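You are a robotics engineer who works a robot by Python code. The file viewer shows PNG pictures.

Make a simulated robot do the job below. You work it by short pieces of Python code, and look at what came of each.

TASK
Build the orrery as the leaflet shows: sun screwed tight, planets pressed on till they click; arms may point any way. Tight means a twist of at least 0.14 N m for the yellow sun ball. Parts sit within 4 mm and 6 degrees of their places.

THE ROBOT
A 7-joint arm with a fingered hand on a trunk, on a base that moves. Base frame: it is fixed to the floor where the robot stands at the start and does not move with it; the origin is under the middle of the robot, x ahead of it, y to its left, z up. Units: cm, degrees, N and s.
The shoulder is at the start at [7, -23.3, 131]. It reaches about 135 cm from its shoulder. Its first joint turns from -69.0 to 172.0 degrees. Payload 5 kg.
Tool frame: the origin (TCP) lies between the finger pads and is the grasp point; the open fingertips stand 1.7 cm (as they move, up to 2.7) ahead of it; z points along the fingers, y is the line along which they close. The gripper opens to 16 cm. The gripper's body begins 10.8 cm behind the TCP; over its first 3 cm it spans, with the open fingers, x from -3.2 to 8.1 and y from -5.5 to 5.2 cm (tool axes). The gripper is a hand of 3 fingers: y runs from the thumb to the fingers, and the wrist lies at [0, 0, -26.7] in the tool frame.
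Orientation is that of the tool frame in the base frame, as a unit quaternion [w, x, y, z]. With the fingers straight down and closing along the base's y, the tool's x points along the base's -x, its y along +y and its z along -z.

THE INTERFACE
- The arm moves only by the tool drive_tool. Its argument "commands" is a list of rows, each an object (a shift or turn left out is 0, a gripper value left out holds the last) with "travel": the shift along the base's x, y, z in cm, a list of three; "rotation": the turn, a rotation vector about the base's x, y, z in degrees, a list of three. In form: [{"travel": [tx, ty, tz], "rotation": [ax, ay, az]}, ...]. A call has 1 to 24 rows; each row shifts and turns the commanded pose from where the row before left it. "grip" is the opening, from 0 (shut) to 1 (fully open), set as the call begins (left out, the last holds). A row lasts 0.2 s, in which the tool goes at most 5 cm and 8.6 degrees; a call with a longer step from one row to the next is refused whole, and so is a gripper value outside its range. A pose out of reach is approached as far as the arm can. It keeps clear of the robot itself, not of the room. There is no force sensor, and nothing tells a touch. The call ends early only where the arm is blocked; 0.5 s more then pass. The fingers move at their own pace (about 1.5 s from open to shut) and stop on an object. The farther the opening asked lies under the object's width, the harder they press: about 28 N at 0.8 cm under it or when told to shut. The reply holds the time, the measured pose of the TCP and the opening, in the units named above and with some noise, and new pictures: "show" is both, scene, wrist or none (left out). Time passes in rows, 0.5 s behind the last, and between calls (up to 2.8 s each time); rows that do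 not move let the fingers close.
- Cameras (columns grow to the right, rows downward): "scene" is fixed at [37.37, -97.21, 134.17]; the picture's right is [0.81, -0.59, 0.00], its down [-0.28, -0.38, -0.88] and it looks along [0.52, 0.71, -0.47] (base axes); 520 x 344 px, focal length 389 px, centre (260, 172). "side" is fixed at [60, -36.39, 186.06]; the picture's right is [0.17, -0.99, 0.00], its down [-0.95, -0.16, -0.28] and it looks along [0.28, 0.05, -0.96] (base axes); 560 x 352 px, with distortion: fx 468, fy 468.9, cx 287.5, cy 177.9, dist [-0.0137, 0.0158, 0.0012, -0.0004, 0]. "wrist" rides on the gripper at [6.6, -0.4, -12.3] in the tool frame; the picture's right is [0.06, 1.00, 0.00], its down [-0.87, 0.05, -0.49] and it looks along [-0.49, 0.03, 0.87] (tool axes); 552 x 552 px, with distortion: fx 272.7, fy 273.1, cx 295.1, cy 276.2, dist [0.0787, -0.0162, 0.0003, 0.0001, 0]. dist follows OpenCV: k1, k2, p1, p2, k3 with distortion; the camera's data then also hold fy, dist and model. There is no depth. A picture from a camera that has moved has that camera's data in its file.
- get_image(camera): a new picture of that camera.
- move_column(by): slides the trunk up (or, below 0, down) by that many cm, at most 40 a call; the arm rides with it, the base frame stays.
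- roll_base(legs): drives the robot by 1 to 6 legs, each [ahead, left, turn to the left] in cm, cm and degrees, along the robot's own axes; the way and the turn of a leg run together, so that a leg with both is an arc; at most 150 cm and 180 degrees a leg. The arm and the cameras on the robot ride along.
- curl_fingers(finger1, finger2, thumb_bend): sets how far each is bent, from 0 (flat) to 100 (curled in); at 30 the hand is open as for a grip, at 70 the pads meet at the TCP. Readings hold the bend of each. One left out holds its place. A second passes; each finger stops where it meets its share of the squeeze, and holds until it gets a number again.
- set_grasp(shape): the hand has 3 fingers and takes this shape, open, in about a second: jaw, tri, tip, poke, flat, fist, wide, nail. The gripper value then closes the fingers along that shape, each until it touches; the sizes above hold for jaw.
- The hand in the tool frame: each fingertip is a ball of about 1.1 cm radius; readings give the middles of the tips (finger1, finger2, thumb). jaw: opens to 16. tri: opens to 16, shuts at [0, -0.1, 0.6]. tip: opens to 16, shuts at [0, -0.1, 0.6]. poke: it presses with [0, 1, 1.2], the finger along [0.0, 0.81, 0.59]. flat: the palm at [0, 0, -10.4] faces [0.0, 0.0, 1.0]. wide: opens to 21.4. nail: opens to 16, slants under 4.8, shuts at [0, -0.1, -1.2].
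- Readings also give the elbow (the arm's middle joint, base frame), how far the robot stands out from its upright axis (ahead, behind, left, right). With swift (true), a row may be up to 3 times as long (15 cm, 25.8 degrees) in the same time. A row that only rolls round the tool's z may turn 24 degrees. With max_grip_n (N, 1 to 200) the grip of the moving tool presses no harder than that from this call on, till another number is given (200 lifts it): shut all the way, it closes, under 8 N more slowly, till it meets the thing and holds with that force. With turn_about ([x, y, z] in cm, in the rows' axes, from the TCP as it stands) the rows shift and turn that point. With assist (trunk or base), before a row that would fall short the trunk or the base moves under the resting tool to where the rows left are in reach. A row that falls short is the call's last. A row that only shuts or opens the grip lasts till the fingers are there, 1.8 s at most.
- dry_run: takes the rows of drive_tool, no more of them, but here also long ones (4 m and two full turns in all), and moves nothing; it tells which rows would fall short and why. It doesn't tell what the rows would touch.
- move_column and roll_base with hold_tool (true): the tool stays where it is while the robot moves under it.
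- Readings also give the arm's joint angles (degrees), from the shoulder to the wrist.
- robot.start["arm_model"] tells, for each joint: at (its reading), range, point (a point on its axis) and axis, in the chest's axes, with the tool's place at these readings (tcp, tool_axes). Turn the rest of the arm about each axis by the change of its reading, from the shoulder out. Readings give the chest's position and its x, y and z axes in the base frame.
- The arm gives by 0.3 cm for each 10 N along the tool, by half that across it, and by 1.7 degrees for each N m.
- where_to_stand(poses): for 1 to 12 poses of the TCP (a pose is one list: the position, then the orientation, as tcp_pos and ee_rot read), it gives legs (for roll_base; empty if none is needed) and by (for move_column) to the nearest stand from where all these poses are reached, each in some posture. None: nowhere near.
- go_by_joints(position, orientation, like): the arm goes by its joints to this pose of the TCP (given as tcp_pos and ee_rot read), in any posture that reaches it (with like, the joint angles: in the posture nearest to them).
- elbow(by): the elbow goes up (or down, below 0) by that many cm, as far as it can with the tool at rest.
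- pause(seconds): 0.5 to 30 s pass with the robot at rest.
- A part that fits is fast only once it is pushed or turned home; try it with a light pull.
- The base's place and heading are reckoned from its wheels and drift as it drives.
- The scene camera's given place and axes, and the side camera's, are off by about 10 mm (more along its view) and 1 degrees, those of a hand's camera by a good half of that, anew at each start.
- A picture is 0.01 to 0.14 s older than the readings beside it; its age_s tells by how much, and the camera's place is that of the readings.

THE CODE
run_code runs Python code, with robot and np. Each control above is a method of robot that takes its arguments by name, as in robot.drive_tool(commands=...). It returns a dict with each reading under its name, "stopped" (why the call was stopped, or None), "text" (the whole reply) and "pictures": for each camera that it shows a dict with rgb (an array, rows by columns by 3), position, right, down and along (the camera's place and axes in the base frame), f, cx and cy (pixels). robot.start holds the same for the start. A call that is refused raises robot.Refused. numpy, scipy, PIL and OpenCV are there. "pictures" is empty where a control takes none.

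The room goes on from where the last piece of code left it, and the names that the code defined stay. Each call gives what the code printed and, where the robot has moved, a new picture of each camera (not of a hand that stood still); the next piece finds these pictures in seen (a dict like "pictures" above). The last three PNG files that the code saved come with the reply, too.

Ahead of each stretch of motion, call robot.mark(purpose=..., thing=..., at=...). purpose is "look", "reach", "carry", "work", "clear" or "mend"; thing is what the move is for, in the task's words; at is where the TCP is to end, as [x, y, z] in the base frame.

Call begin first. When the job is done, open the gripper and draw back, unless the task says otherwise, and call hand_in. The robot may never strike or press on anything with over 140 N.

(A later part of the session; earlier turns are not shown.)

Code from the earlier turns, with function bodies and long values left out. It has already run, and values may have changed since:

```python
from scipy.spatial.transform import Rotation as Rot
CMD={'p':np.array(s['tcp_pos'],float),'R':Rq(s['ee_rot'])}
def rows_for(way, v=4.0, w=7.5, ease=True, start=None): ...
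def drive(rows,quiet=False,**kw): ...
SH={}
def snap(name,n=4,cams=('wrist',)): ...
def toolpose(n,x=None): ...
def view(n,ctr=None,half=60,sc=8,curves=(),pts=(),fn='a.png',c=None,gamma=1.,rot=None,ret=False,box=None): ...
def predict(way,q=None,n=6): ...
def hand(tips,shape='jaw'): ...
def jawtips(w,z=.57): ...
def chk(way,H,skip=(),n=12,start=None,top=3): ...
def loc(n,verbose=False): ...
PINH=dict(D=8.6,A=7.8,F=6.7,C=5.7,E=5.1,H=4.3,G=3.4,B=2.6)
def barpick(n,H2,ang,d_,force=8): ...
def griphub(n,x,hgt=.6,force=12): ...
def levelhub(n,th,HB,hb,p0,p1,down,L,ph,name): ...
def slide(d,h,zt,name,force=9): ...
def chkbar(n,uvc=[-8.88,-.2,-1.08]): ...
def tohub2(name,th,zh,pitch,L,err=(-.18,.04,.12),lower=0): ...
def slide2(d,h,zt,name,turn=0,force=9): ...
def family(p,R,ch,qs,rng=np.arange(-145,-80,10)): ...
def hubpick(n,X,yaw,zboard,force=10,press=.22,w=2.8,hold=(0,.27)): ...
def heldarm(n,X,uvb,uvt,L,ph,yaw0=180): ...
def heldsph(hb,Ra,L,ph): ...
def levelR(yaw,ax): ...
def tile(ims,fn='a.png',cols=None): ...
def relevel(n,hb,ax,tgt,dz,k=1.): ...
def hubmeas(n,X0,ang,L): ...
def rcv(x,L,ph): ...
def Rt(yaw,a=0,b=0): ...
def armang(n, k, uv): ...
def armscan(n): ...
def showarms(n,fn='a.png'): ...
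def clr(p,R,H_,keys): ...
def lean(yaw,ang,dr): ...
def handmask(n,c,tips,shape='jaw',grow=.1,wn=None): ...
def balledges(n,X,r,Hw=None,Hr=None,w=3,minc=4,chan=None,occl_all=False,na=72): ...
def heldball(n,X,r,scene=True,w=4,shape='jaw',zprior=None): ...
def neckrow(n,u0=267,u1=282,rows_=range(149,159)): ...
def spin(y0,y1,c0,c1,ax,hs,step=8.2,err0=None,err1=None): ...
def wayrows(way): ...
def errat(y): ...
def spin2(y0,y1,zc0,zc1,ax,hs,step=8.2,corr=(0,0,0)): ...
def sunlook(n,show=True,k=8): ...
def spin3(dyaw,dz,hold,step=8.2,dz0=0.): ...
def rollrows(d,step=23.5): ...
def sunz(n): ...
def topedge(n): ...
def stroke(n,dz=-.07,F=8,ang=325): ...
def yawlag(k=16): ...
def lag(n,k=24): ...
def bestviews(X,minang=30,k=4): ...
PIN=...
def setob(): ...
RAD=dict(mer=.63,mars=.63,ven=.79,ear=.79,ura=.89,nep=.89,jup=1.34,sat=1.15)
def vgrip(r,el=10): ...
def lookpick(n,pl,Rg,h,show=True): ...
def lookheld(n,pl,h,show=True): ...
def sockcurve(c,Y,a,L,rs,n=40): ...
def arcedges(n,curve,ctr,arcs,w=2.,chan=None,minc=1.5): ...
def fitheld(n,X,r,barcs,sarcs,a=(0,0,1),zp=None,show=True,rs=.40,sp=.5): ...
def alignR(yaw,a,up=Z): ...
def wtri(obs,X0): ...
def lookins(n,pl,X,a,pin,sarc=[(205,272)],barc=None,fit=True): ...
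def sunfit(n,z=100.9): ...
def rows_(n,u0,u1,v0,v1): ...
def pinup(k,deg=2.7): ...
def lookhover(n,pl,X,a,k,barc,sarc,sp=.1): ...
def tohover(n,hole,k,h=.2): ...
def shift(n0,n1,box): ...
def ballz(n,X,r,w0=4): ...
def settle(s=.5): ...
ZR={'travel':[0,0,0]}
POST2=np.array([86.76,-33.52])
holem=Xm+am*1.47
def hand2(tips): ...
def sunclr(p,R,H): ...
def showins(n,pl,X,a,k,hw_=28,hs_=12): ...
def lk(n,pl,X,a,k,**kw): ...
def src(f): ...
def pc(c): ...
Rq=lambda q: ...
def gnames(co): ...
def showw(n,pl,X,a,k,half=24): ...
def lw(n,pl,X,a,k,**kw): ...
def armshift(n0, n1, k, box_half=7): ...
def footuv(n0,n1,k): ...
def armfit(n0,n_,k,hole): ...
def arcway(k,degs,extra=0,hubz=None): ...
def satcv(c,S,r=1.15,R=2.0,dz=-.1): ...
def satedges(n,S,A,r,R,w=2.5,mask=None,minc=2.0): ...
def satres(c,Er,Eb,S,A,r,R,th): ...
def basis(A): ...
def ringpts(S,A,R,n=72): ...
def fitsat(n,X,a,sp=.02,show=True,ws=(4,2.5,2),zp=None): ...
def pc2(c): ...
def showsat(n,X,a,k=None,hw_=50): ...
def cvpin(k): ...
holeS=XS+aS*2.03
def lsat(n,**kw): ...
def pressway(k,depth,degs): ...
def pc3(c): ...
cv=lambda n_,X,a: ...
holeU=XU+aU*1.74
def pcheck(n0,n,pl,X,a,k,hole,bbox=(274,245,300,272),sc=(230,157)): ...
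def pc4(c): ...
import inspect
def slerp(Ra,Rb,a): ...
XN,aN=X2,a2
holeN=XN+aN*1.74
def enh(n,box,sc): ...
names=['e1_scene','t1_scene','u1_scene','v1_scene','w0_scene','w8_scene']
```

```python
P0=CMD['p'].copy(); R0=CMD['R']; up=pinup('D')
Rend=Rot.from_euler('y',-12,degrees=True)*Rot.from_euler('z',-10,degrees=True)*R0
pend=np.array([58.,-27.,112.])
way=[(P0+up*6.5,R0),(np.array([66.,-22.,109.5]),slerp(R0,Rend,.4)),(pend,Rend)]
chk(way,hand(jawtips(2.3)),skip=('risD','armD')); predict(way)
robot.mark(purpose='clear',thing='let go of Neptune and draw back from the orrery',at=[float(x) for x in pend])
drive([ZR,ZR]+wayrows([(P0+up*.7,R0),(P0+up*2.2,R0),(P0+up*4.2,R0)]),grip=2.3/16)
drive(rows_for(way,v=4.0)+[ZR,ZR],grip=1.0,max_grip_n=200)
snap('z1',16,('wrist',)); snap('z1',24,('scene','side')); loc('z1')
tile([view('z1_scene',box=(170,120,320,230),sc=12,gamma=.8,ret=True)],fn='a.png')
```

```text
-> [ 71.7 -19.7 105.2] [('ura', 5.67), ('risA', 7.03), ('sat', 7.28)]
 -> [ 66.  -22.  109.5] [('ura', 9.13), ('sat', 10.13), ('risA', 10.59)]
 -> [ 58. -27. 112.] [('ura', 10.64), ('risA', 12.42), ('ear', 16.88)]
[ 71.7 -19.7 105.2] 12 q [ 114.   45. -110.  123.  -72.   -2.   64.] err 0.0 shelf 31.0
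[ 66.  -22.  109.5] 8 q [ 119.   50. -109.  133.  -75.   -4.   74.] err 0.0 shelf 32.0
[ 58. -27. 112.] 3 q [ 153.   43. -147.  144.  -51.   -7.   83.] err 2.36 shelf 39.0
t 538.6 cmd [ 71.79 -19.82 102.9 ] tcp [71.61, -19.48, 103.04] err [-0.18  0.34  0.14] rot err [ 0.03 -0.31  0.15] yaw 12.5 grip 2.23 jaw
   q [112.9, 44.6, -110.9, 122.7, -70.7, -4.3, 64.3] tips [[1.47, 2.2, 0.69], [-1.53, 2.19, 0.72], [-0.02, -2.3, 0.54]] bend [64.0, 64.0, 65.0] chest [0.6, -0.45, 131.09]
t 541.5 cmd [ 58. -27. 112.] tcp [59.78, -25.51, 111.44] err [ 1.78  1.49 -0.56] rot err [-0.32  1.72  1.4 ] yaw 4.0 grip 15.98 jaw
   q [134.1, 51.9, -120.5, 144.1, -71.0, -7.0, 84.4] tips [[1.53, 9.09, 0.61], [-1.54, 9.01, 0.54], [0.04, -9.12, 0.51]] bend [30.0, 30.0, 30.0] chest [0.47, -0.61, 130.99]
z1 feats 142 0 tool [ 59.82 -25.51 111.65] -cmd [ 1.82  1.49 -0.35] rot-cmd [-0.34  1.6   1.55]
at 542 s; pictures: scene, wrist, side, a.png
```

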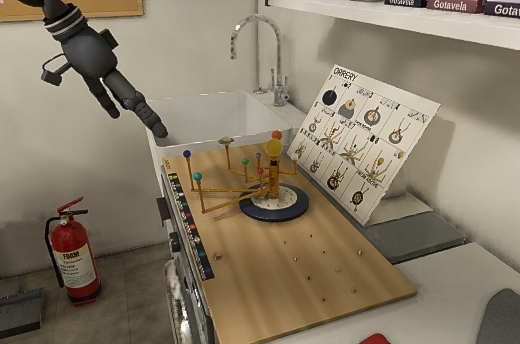

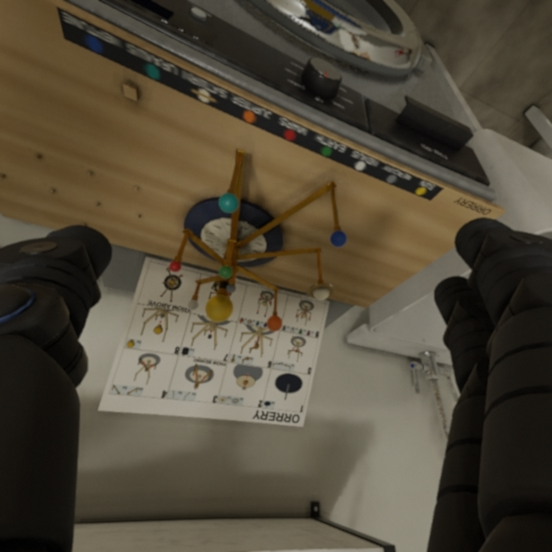

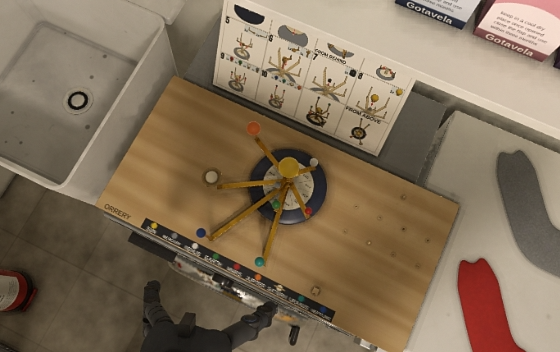

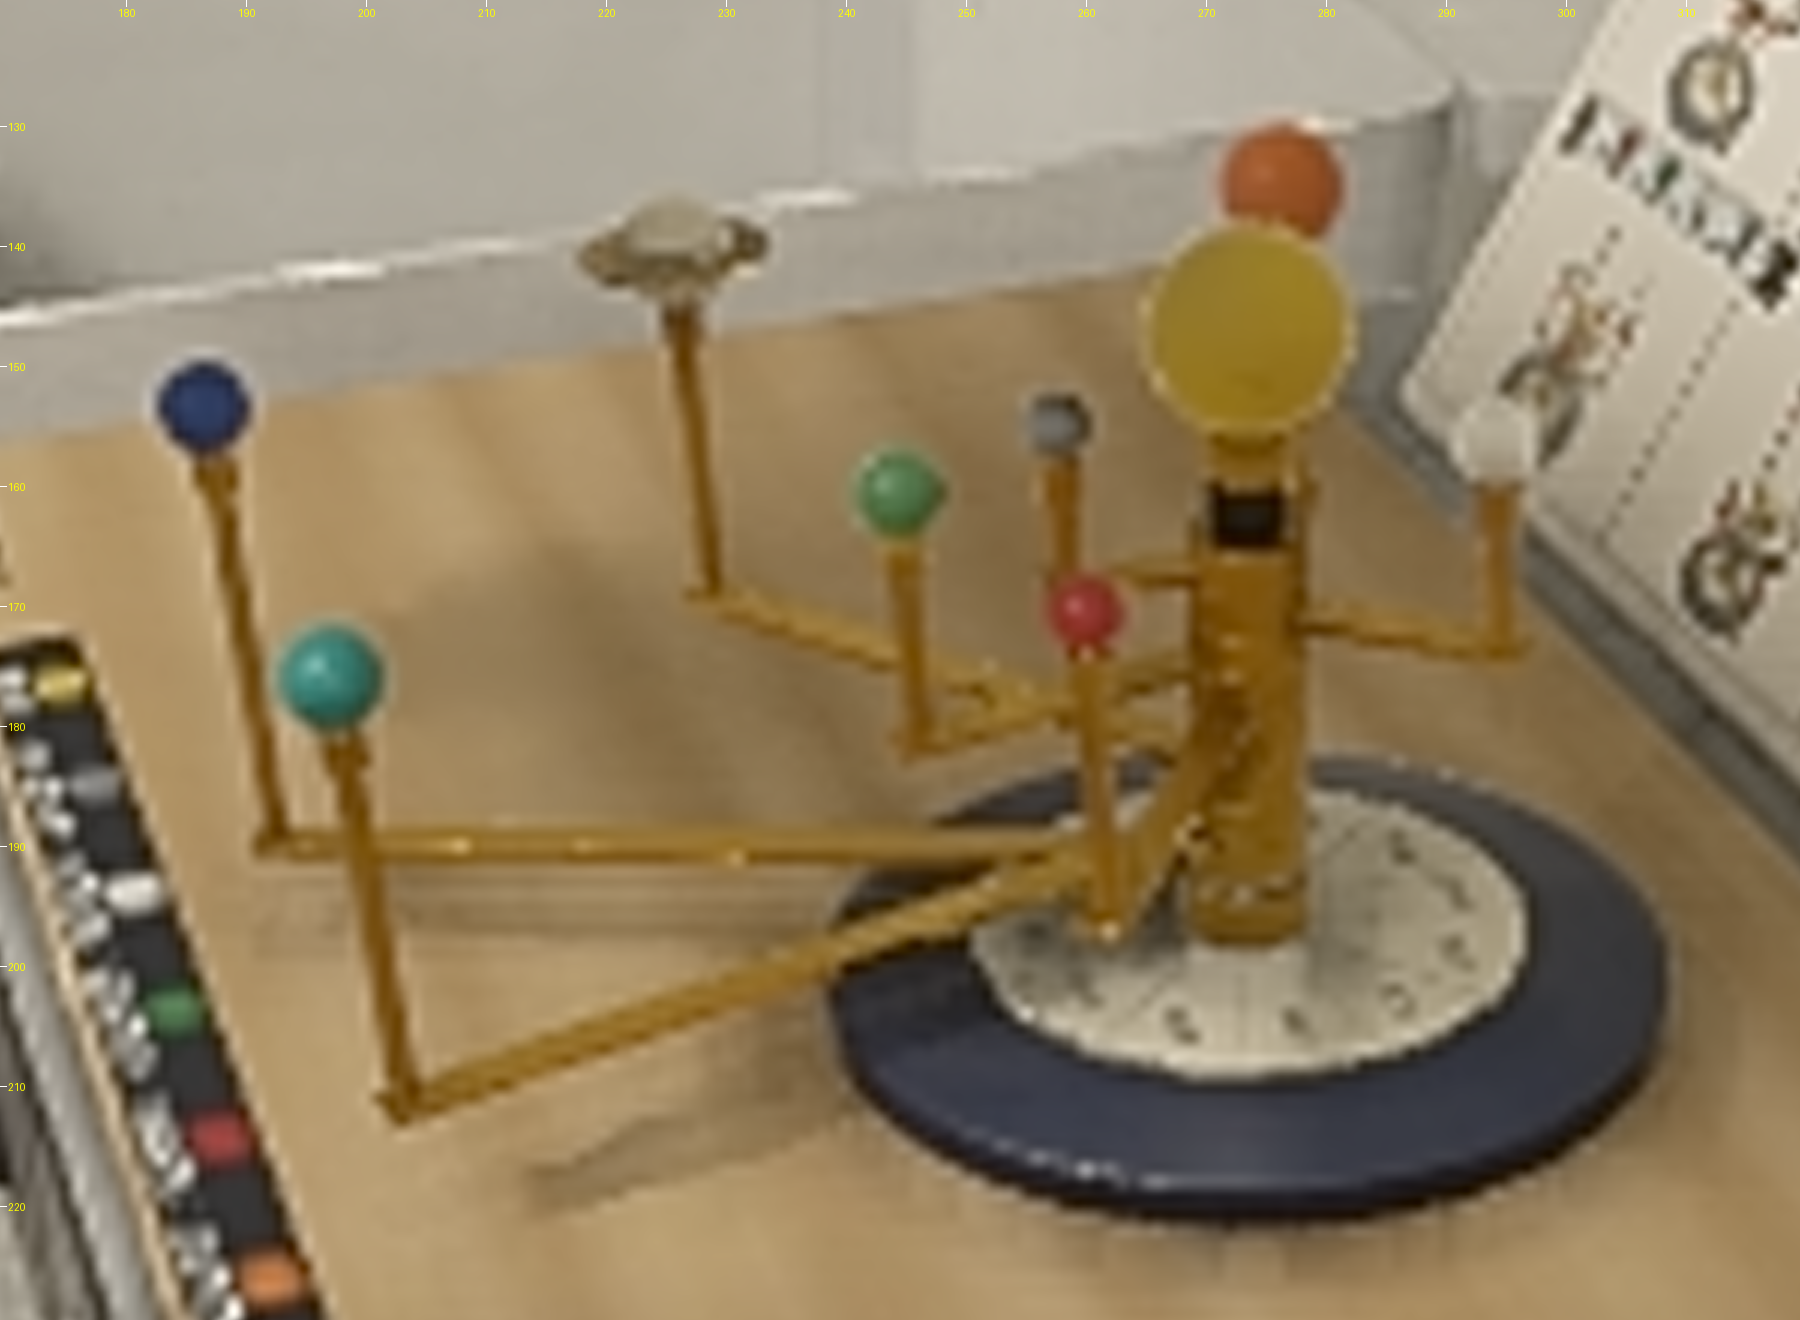

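```python
pl={'mer':'B','ven':'G','ear':'H','mars':'E','jup':'C','sat':'F','ura':'A','nep':'D'}
print(RAD,PINH)
tile([view('z1',box=(160,135,360,345),sc=4.5,gamma=.65,ret=True),view('z1_side',box=(185,110,345,278),sc=5.6,gamma=.8,ret=True)],fn='a.png')
im=view('z1',box=(95,250,335,432),sc=7.5,gamma=.7,ret=True).rotate(180); im.save('b.png')
```

```text
{'mer': 0.63, 'mars': 0.63, 'ven': 0.79, 'ear': 0.79, 'ura': 0.9, 'nep': 0.9, 'jup': 1.34, 'sat': 1.19} {'D': 8.6, 'A': 7.8, 'F': 6.7, 'C': 5.7, 'E': 5.1, 'H': 4.3, 'G': 3.4, 'B': 2.6}
at 542 s; pictures: a.png, b.png
```

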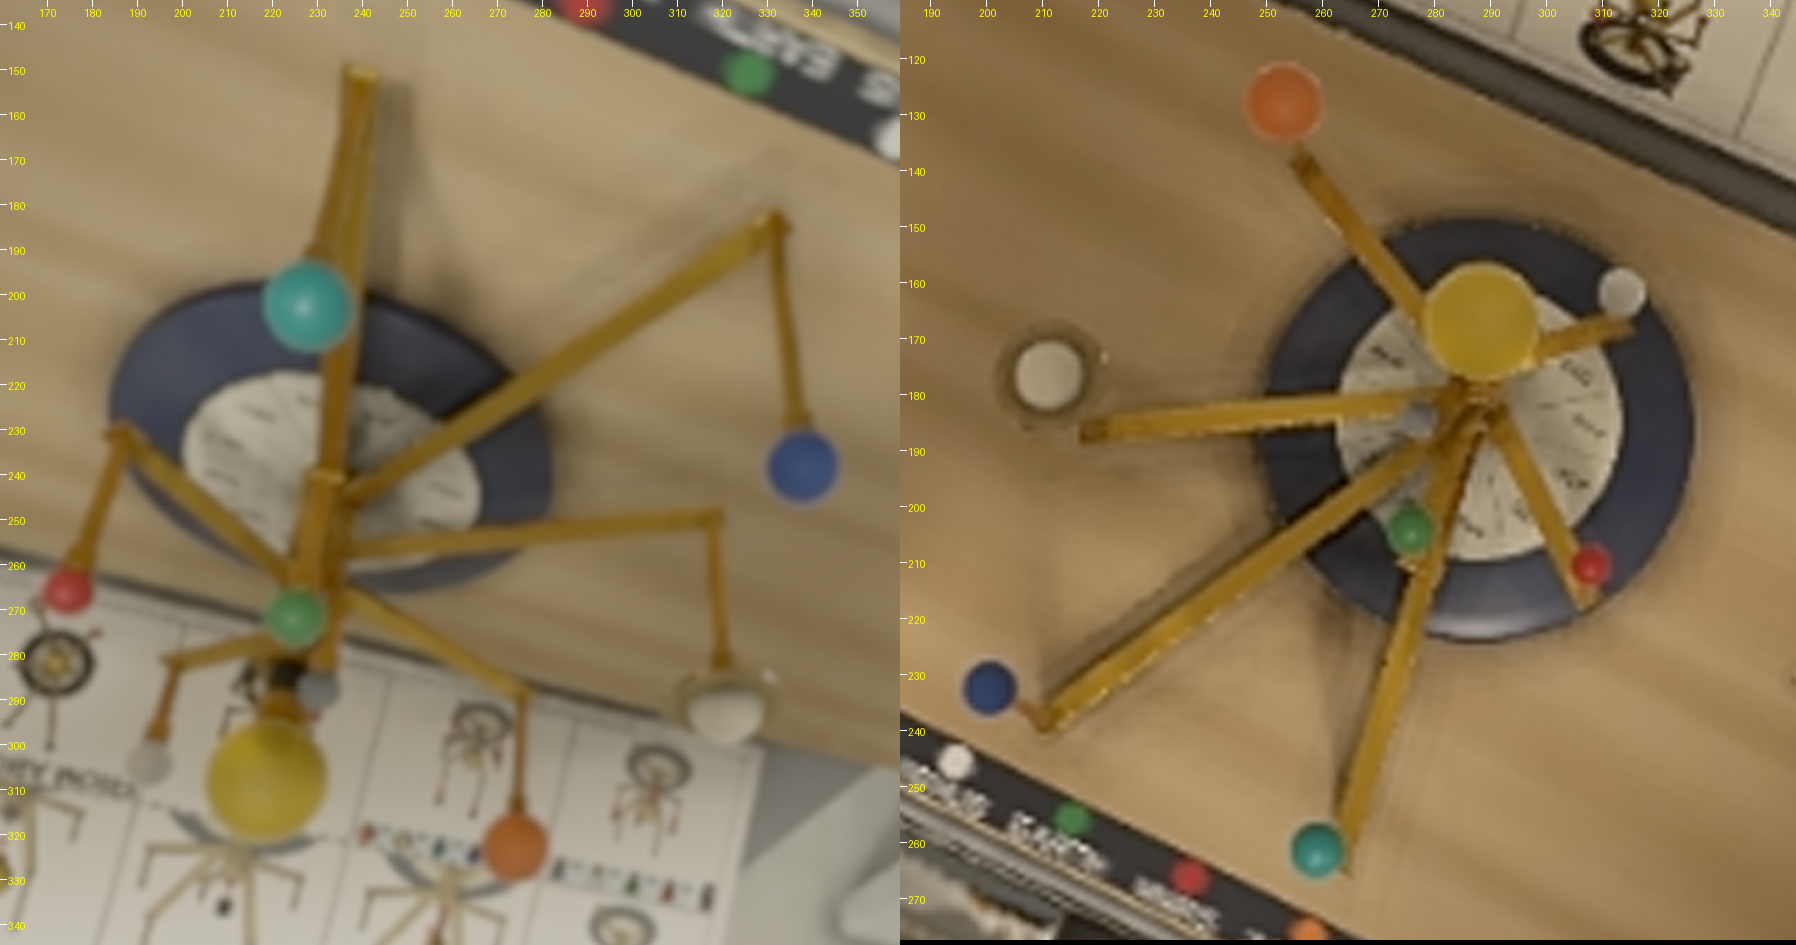

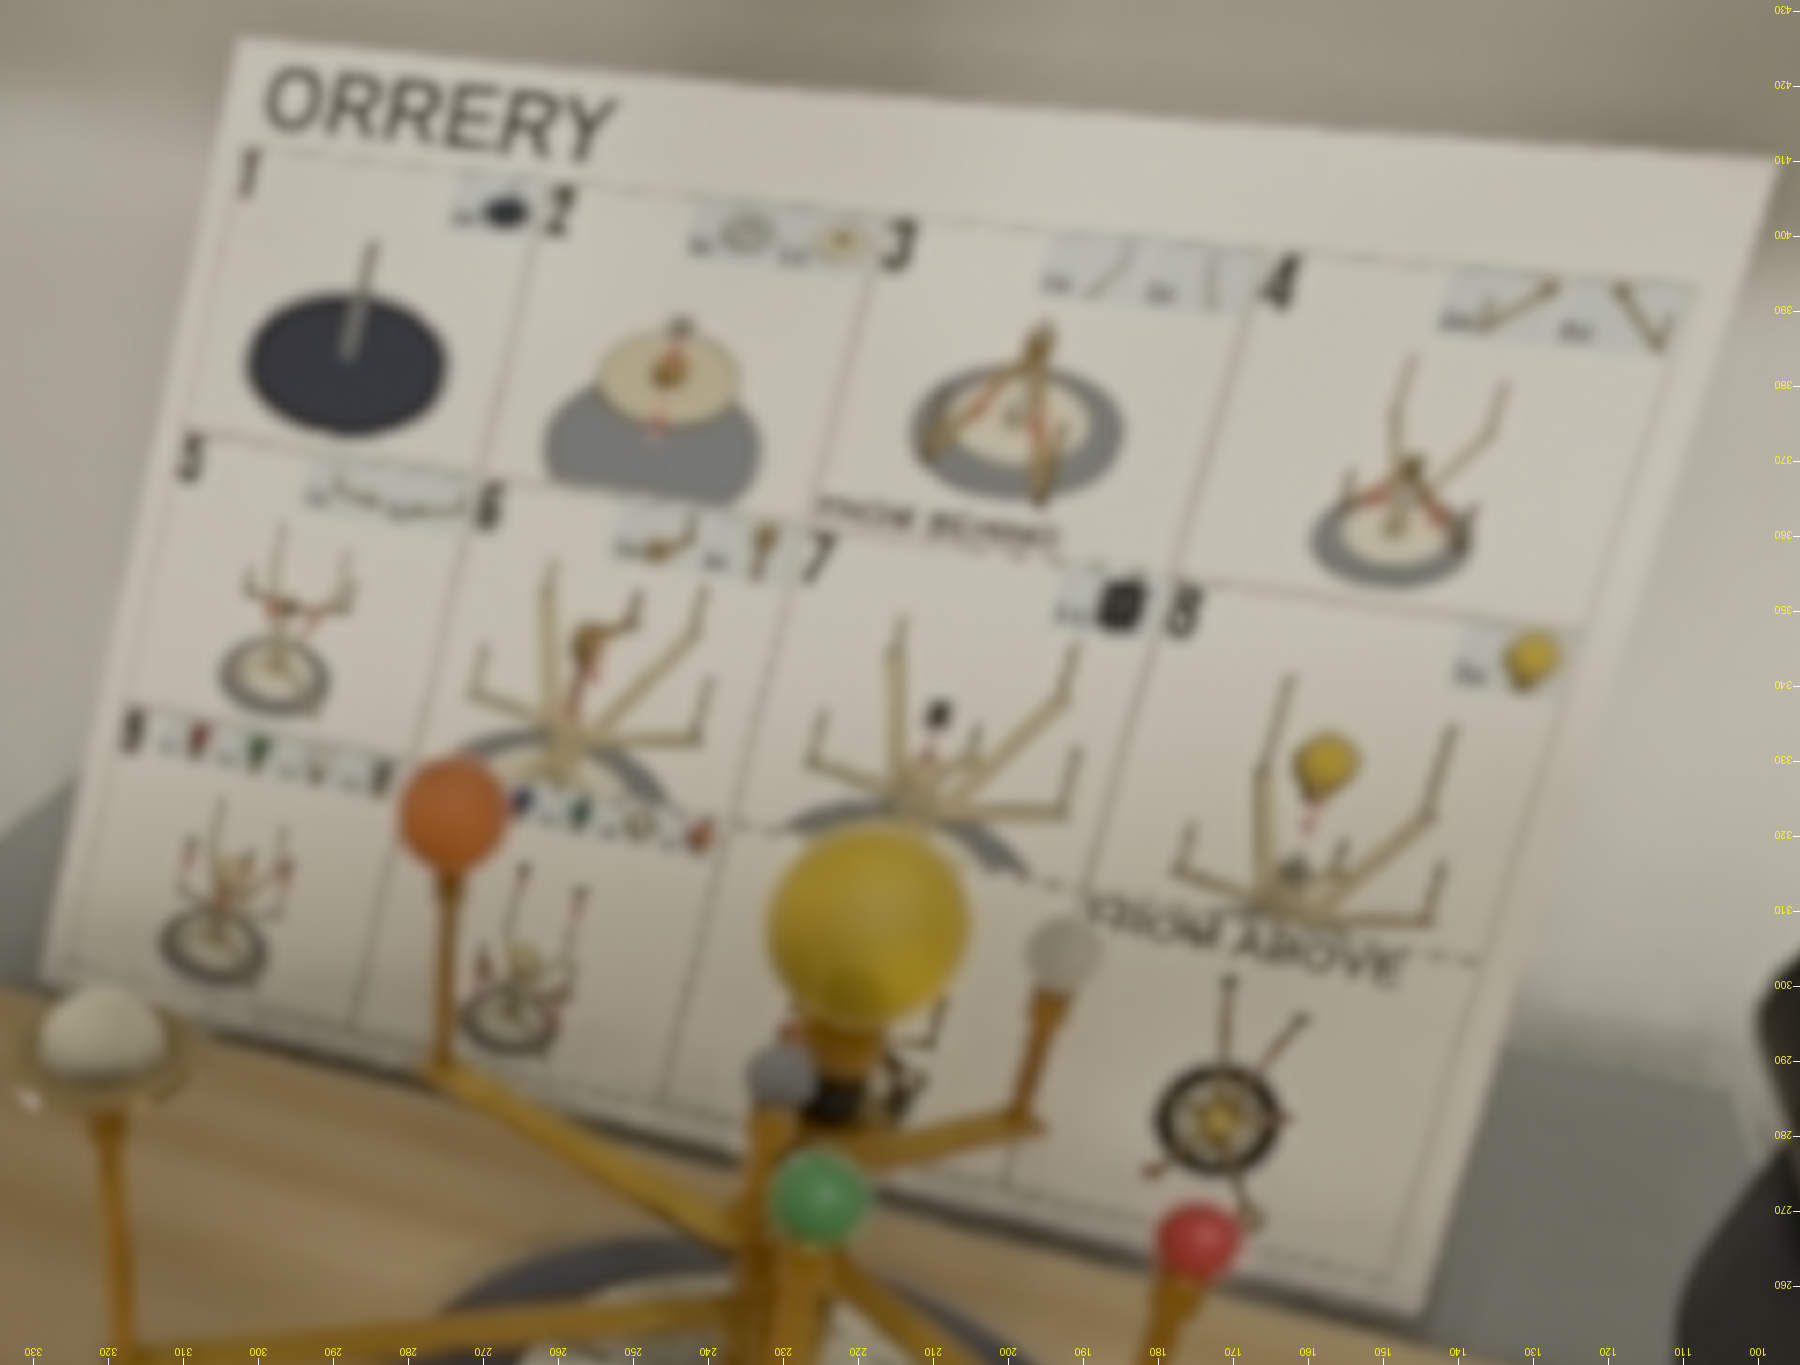

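```python
W_=lambda x,y:(160+x/4.5-.5,135+y/4.5-.5); S_=lambda x,y:(185+(x-900)/5.6-.5,110+y/5.6-.5); C_=lambda x,y:(170+x/12-.5,120+y/12-.5)
obs={'mer':((318,690),(1415,415),(1059,423)),'ven':((149,762),(1622,292),(1495,445)),'ear':((295,618),(1410,529),(900,494)),'mars':((68,592),(1590,566),(1086,612)),
'jup':((515,847),(1284,101),(1282,185)),'sat':((726,707),(1048,375),(672,252)),'ura':((308,306),(1316,850),(331,677)),'nep':((802,466),(990,688),(203,407)),'sun':((266,779),(1481,320),(1248,330))}
foot={'ven':((175,662),(1620,325),(1500,645)),'mars':((122,437),(1586,598),(1106,925)),'jup':((524,695),(1303,163),None),'sat':((714,519),(1092,431),(712,590)),'ura':((359,80),(1343,863),(402,1102)),'nep':((774,227),(1046,718),(273,840)),'ear':((324,480),(1409,560),(918,745))}
for k,(a_,b_,c_) in obs.items():
    X,res=wtri([('z1',W_(*a_),.5),('z1_side',S_(*b_),.4),('z1_scene',C_(*c_),.3)],[80,-30,99]); o_=X[:2]-POST2
    line=f'{k} {X.round(2)} r {np.linalg.norm(o_):.2f} res {np.abs([r_[1] for r_ in res]).max():.2f}'
    if k in pl: line+=f' ball above pin top at rest {X[2]-PIN[pl[k]][2]-RAD[k]:.2f}'
    if k in foot:
        a_,b_,c_=foot[k]; ob=[('z1',W_(*a_),.5),('z1_side',S_(*b_),.4)]+([('z1_scene',C_(*c_),.3)] if c_ else [])
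        F_,res=wtri(ob,X-[0,0,7]); v_=X-F_; line+=f' foot {F_.round(2)} len {np.linalg.norm(v_):.2f} (len-r-PINH {np.linalg.norm(v_)-RAD[k]-PINH[pl[k]]:.2f}) tilt {np.degrees(np.arccos(v_[2]/np.linalg.norm(v_))):.1f}'
    print(line)
```

```text
mer [ 83.57 -31.83  99.27] r 3.61 res 0.74 ball above pin top at rest 0.20
ven [ 89.04 -38.02  99.55] r 5.04 res 0.31 ball above pin top at rest 0.12 foot [ 89.15 -38.18  95.43] len 4.13 (len-r-PINH -0.06) tilt 2.7
ear [ 79.68 -32.27  99.14] r 7.19 res 0.26 ball above pin top at rest 0.28 foot [ 79.77 -32.29  93.86] len 5.29 (len-r-PINH 0.20) tilt 1.0
mars [ 79.4  -38.46  99.28] r 8.87 res 0.19 ball above pin top at rest 0.43 foot [ 79.6  -38.64  93.08] len 6.20 (len-r-PINH 0.47) tilt 2.5
jup [ 94.13 -25.14  99.32] r 11.16 res 0.43 ball above pin top at rest 0.15 foot [ 94.54 -25.38  92.08] len 7.25 (len-r-PINH 0.21) tilt 3.8
sat [ 82.99 -18.92  98.69] r 15.08 res 0.35 ball above pin top at rest 0.11 foot [ 83.15 -19.35  90.86] len 7.84 (len-r-PINH -0.05) tilt 3.3
ura [ 68.61 -31.05  98.36] r 18.32 res 0.30 ball above pin top at rest 0.04 foot [ 69.02 -31.36  89.54] len 8.84 (len-r-PINH 0.14) tilt 3.4
nep [ 72.06 -19.16  98.19] r 20.55 res 0.31 ball above pin top at rest 0.21 foot [ 72.47 -19.52  88.5 ] len 9.70 (len-r-PINH 0.20) tilt 3.2
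sun [ 86.8  -33.49 100.91] r 0.04 res 0.52
at 542 s; pictures: none, as the robot has not moved
```

```python
ks=[k for k in SH if not k.endswith('_scene') and not k.endswith('_side')]
out=[]
for k in ks:
    try:
        p=SH[k]['cmd']['p']
        if np.linalg.norm(p[:2]-PIN['E'][:2])<2.0 and 99<p[2]<104: out.append(k); print(k,p.round(2),SH[k]['r']['t'],SH[k]['r']['grip_width'],SH[k]['r']['shape'])
    except Exception as e: pass
print(holem)
tile([view(k,(288,225),half=40,sc=5.5,gamma=.6,ret=True) for k in out[-8:]],cols=4,fn='a.png')
sc_=[k for k in SH if k.endswith('_scene')]
print(sc_)
```

```text
r5 [ 79.55 -38.89 102.14] 400.0 0.0 jaw
r6 [ 78.61 -38.71 100.53] 401.0 0.0 jaw
r7 [ 78.76 -38.77 100.43] 401.5 0.0 jaw
r8 [ 78.76 -38.77 100.43] 401.5 0.0 jaw
r9 [ 78.76 -38.77 100.43] 402.0 0.0 jaw
r10 [ 78.79 -38.82 100.07] 403.1 0.0 jaw
r11 [ 78.8  -38.81  99.35] 404.0 0.0 jaw
r12 [ 78.8  -38.81  99.7 ] 404.7 0.0 jaw
r13 [ 78.8  -38.81  99.95] 405.5 0.0 jaw
r14 [ 78.87 -38.76 100.25] 406.3 0.0 jaw
r15 [ 79.14 -38.62 100.75] 407.2 0.0 jaw
[0.029 0.551 2.26 ]
['start_scene', 'a1_scene', 'a2_scene', 'a3_scene', 'a4_scene', 'b1_scene', 'a6_scene', 'a7_scene', 'b2_scene', 'b3_scene', 'b4_scene', 'c1_scene', 'c2_scene', 'c3_scene', 'c5_scene', 'c10_scene', 'd1_scene', 'e0_scene', 'e2_scene', 'e4_scene', 'e5_scene', 'e6_scene', 'e7_scene', 'e9_scene', 'e10_scene', 'f1_scene', 'f2_scene', 'f3_scene', 'f4_scene', 'f5_scene', 'f6_scene', 'f7_scene', 'f8_scene', 'g1_scene', 'g2_scene', 'g3_scene', 'g5_scene', 'g6_scene', 'g6c_scene', 'g7_scene', 'g8_scene', 'h1_scene', 'h2_scene', 'h3_scene', 'h4_scene', 'h5_scene', 'h6_scene', 'h7_scene', 'h8_scene', 'h8c_scene', 'h9_scene', 'h10_scene', 'i1_scene', 'i2_scene', 'i3_scene', 'i4_scene', 'i5_scene', 'i6_scene', 'j1_scene', 'j2_scene',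 'j3_scene', 'j4_scene', 'j5_scene', 'j6_scene', 'k1_scene', 'k2_scene', 'k3_scene', 'k4_scene', 'k5_scene', 'k6_scene', 'l1_scene', 'l2_scene', 'l3_scene', 'l4_scene', 'l5_scene', 'l6_scene', 'm1_scene', 'm2_scene', 'm3_scene', 'm4_scene', 'm5_scene', 'n1_scene', 'n4_scene', 'n5_scene', 'n6_scene', 'n7_scene', 'o1_scene', 'o2_scene', 'o3_scene', 'o4_scene', 'o5_scene', 'o6_scene', 'o7_scene', 'o7b_scene', 'o8_scene', 'o9_scene', 'o10_scene', 'o11_scene', 'o12_scene', 'o13_scene', 'o14_scene', 'o15_scene', 'o16_scene', 'o17_scene', 'o18_scene', 'o19_scene', 'p0_scene', 'p1_scene', 'p2_scene', 'p3_scene', 'p4_scene', 'p5_scene', 'p6_scene', 'p7_scene', 'p8_scene', 'p9_scene', 'p10a_scene', 'p10_scene', 'p11a_scene', 'p11_scene', 'p12a_scene', 'p12_scene', 'p13a_scene', 'p13_scene', 'p14_scene', 'p15_scene', 'q0_scene', 'q1_scene', 'q2_scene', 'q3_scene', 'q4_scene', 'q5_scene', 'q6_scene', 'q7_scene', 'q8_scene', 'q9_scene', 'q10_scene', 'q11_scene', 'q12_scene', 'r0_scene', 'r1_scene', 'r2_scene', 'r3_scene', 'r4_scene', 'r5_scene', 'r6_scene', 'r7_scene', 'r8_scene', 'r9_scene', 'r10_scene', 'r11_scene', 'r12_scene', 'r13_scene', 'r14_scene', 'r15_scene', 's1_scene', 's2_scene', 's4_scene', 's5_scene', 's6_scene', 's7_scene', 's8_scene', 's9_scene', 's10_scene', 's11_scene', 's12_scene', 'e1_scene', 'e3_scene', 'e8_scene', 'e11_scene', 'e12_scene', 'e13_scene', 'e14_scene', 'e15_scene', 'e16_scene', 'j7_scene', 'j8_scene', 'j9_scene', 'j10_scene', 'j11_scene', 'j12_scene', 'j13_scene', 'j14_scene', 't1_scene', 't2_scene', 't3_scene', 't4_scene', 't5_scene', 't6_scene', 't7_scene', 't8_scene', 't9_scene', 't10_scene', 't11_scene', 't12_scene', 'u1_scene', 'u2_scene', 'u3_scene', 'u4_scene', 'u5_scene', 'u6_scene', 'u7_scene', 'u8_scene', 'u9_scene', 'u10_scene', 'u11_scene',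 'u12_scene', 'v1_scene', 'v2_scene', 'v4_scene', 'w0_scene', 'w1_scene', 'w2_scene', 'w3_scene', 'w4_scene', 'w5_scene', 'w6_scene', 'w7_scene', 'w8_scene', 'z1_scene']
at 542 s; pictures: a.png
```

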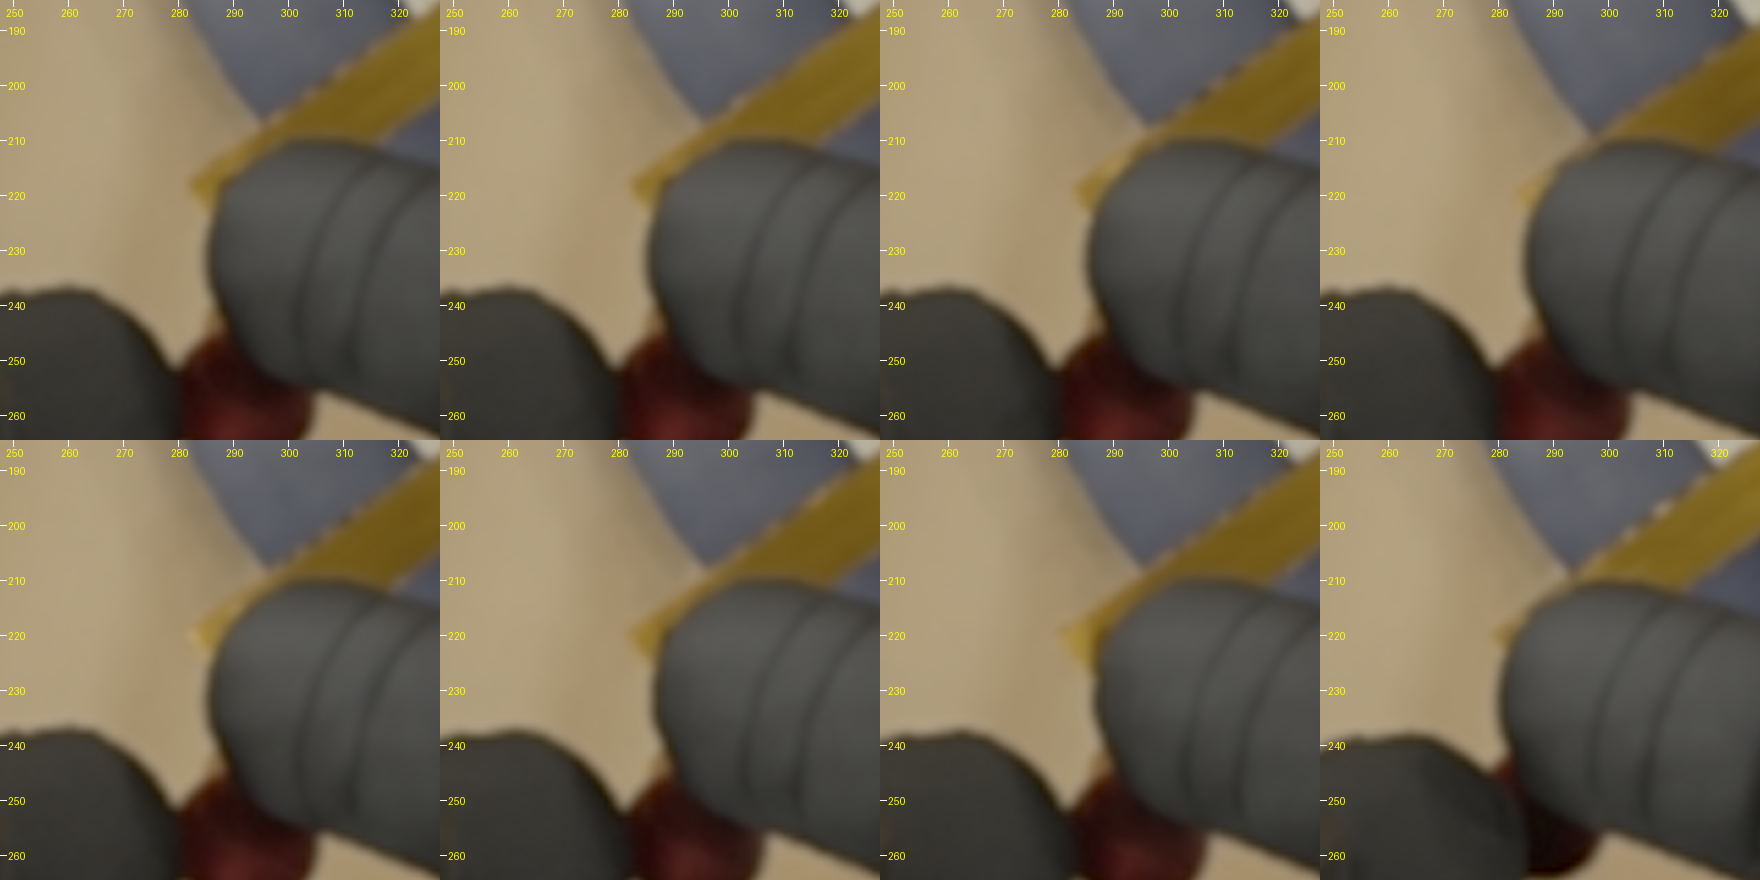

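```python
names=['r5','r9','r10','r11','r12','r13','r14','r15','s1','e1','t1','z1']
tile([view(n+'_scene',box=(250,162,272,204),sc=14,gamma=.8,ret=True) for n in names],cols=6,fn='a.png')
```

```text
at 542 s; pictures: a.png
```

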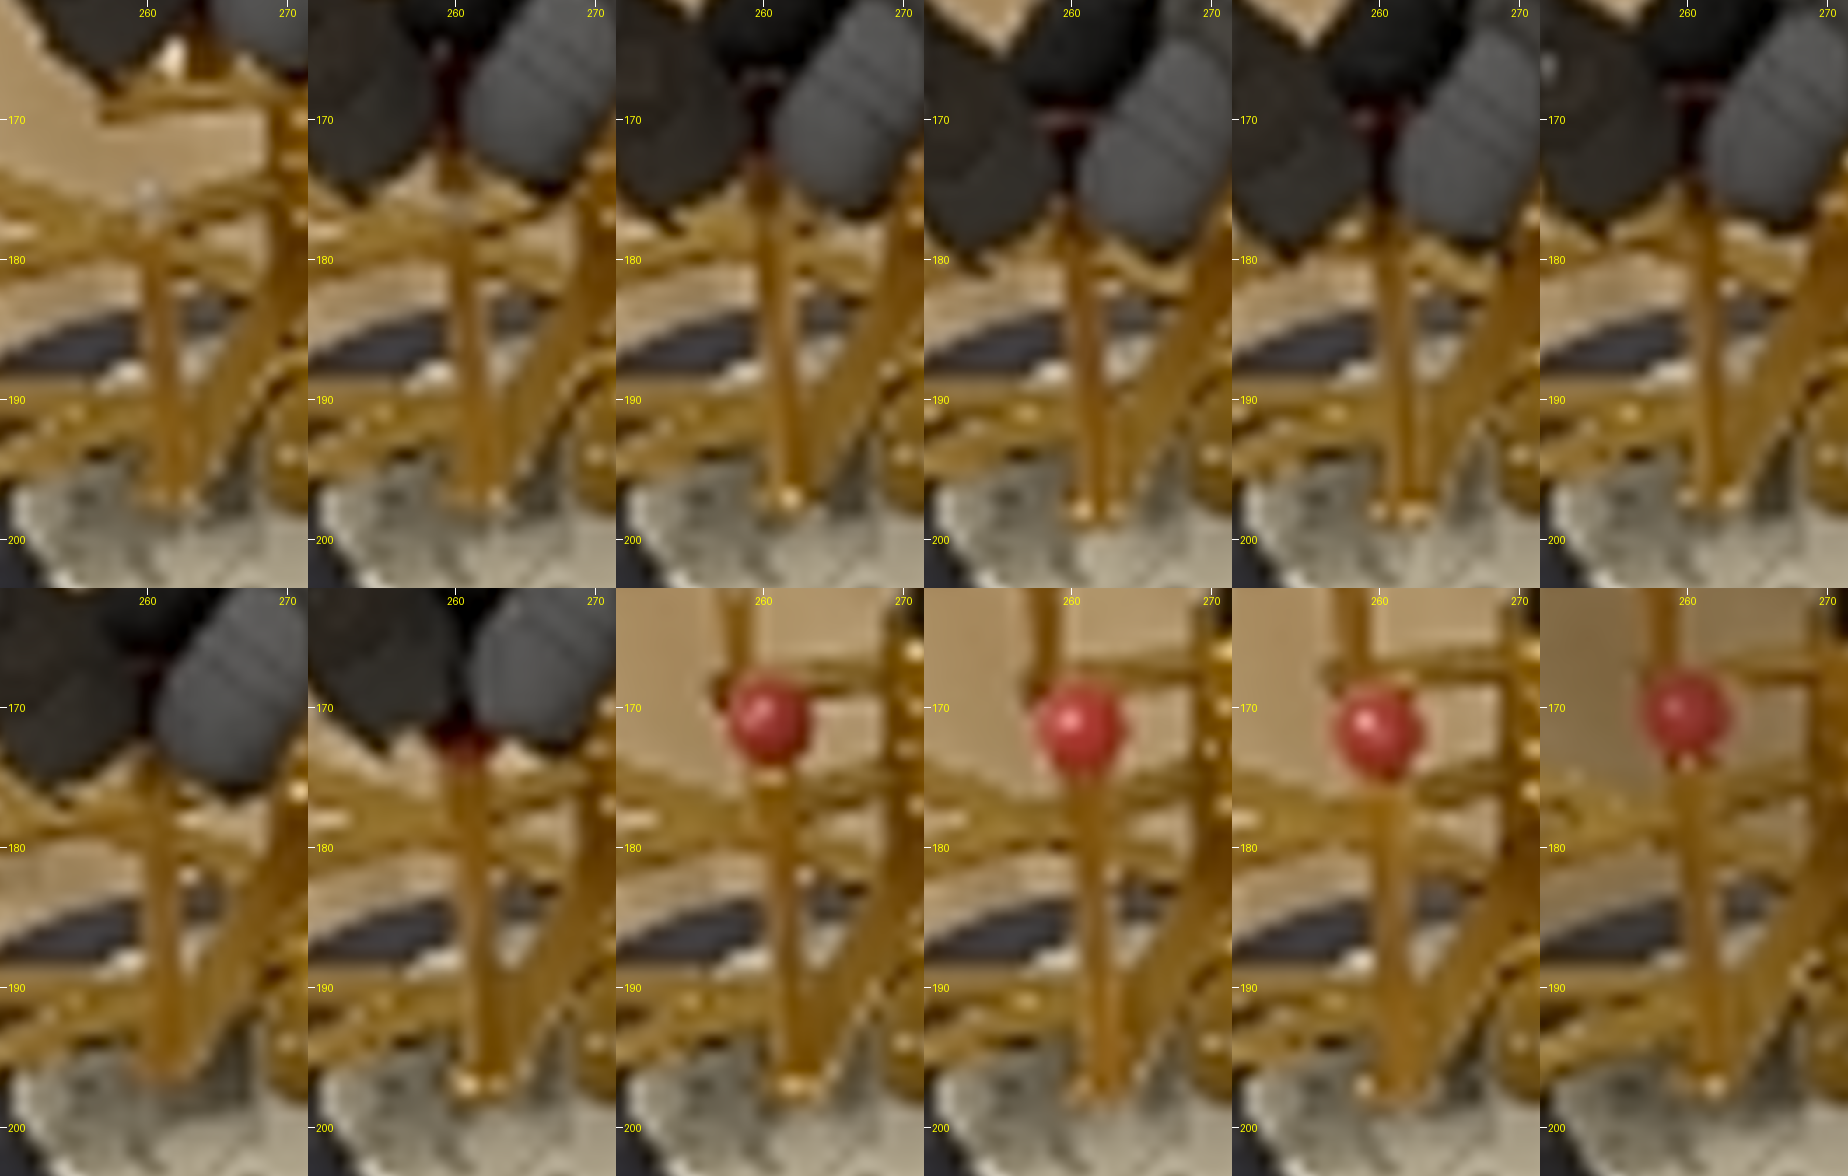

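Request:
hand_in()

```text
Handed in.
```

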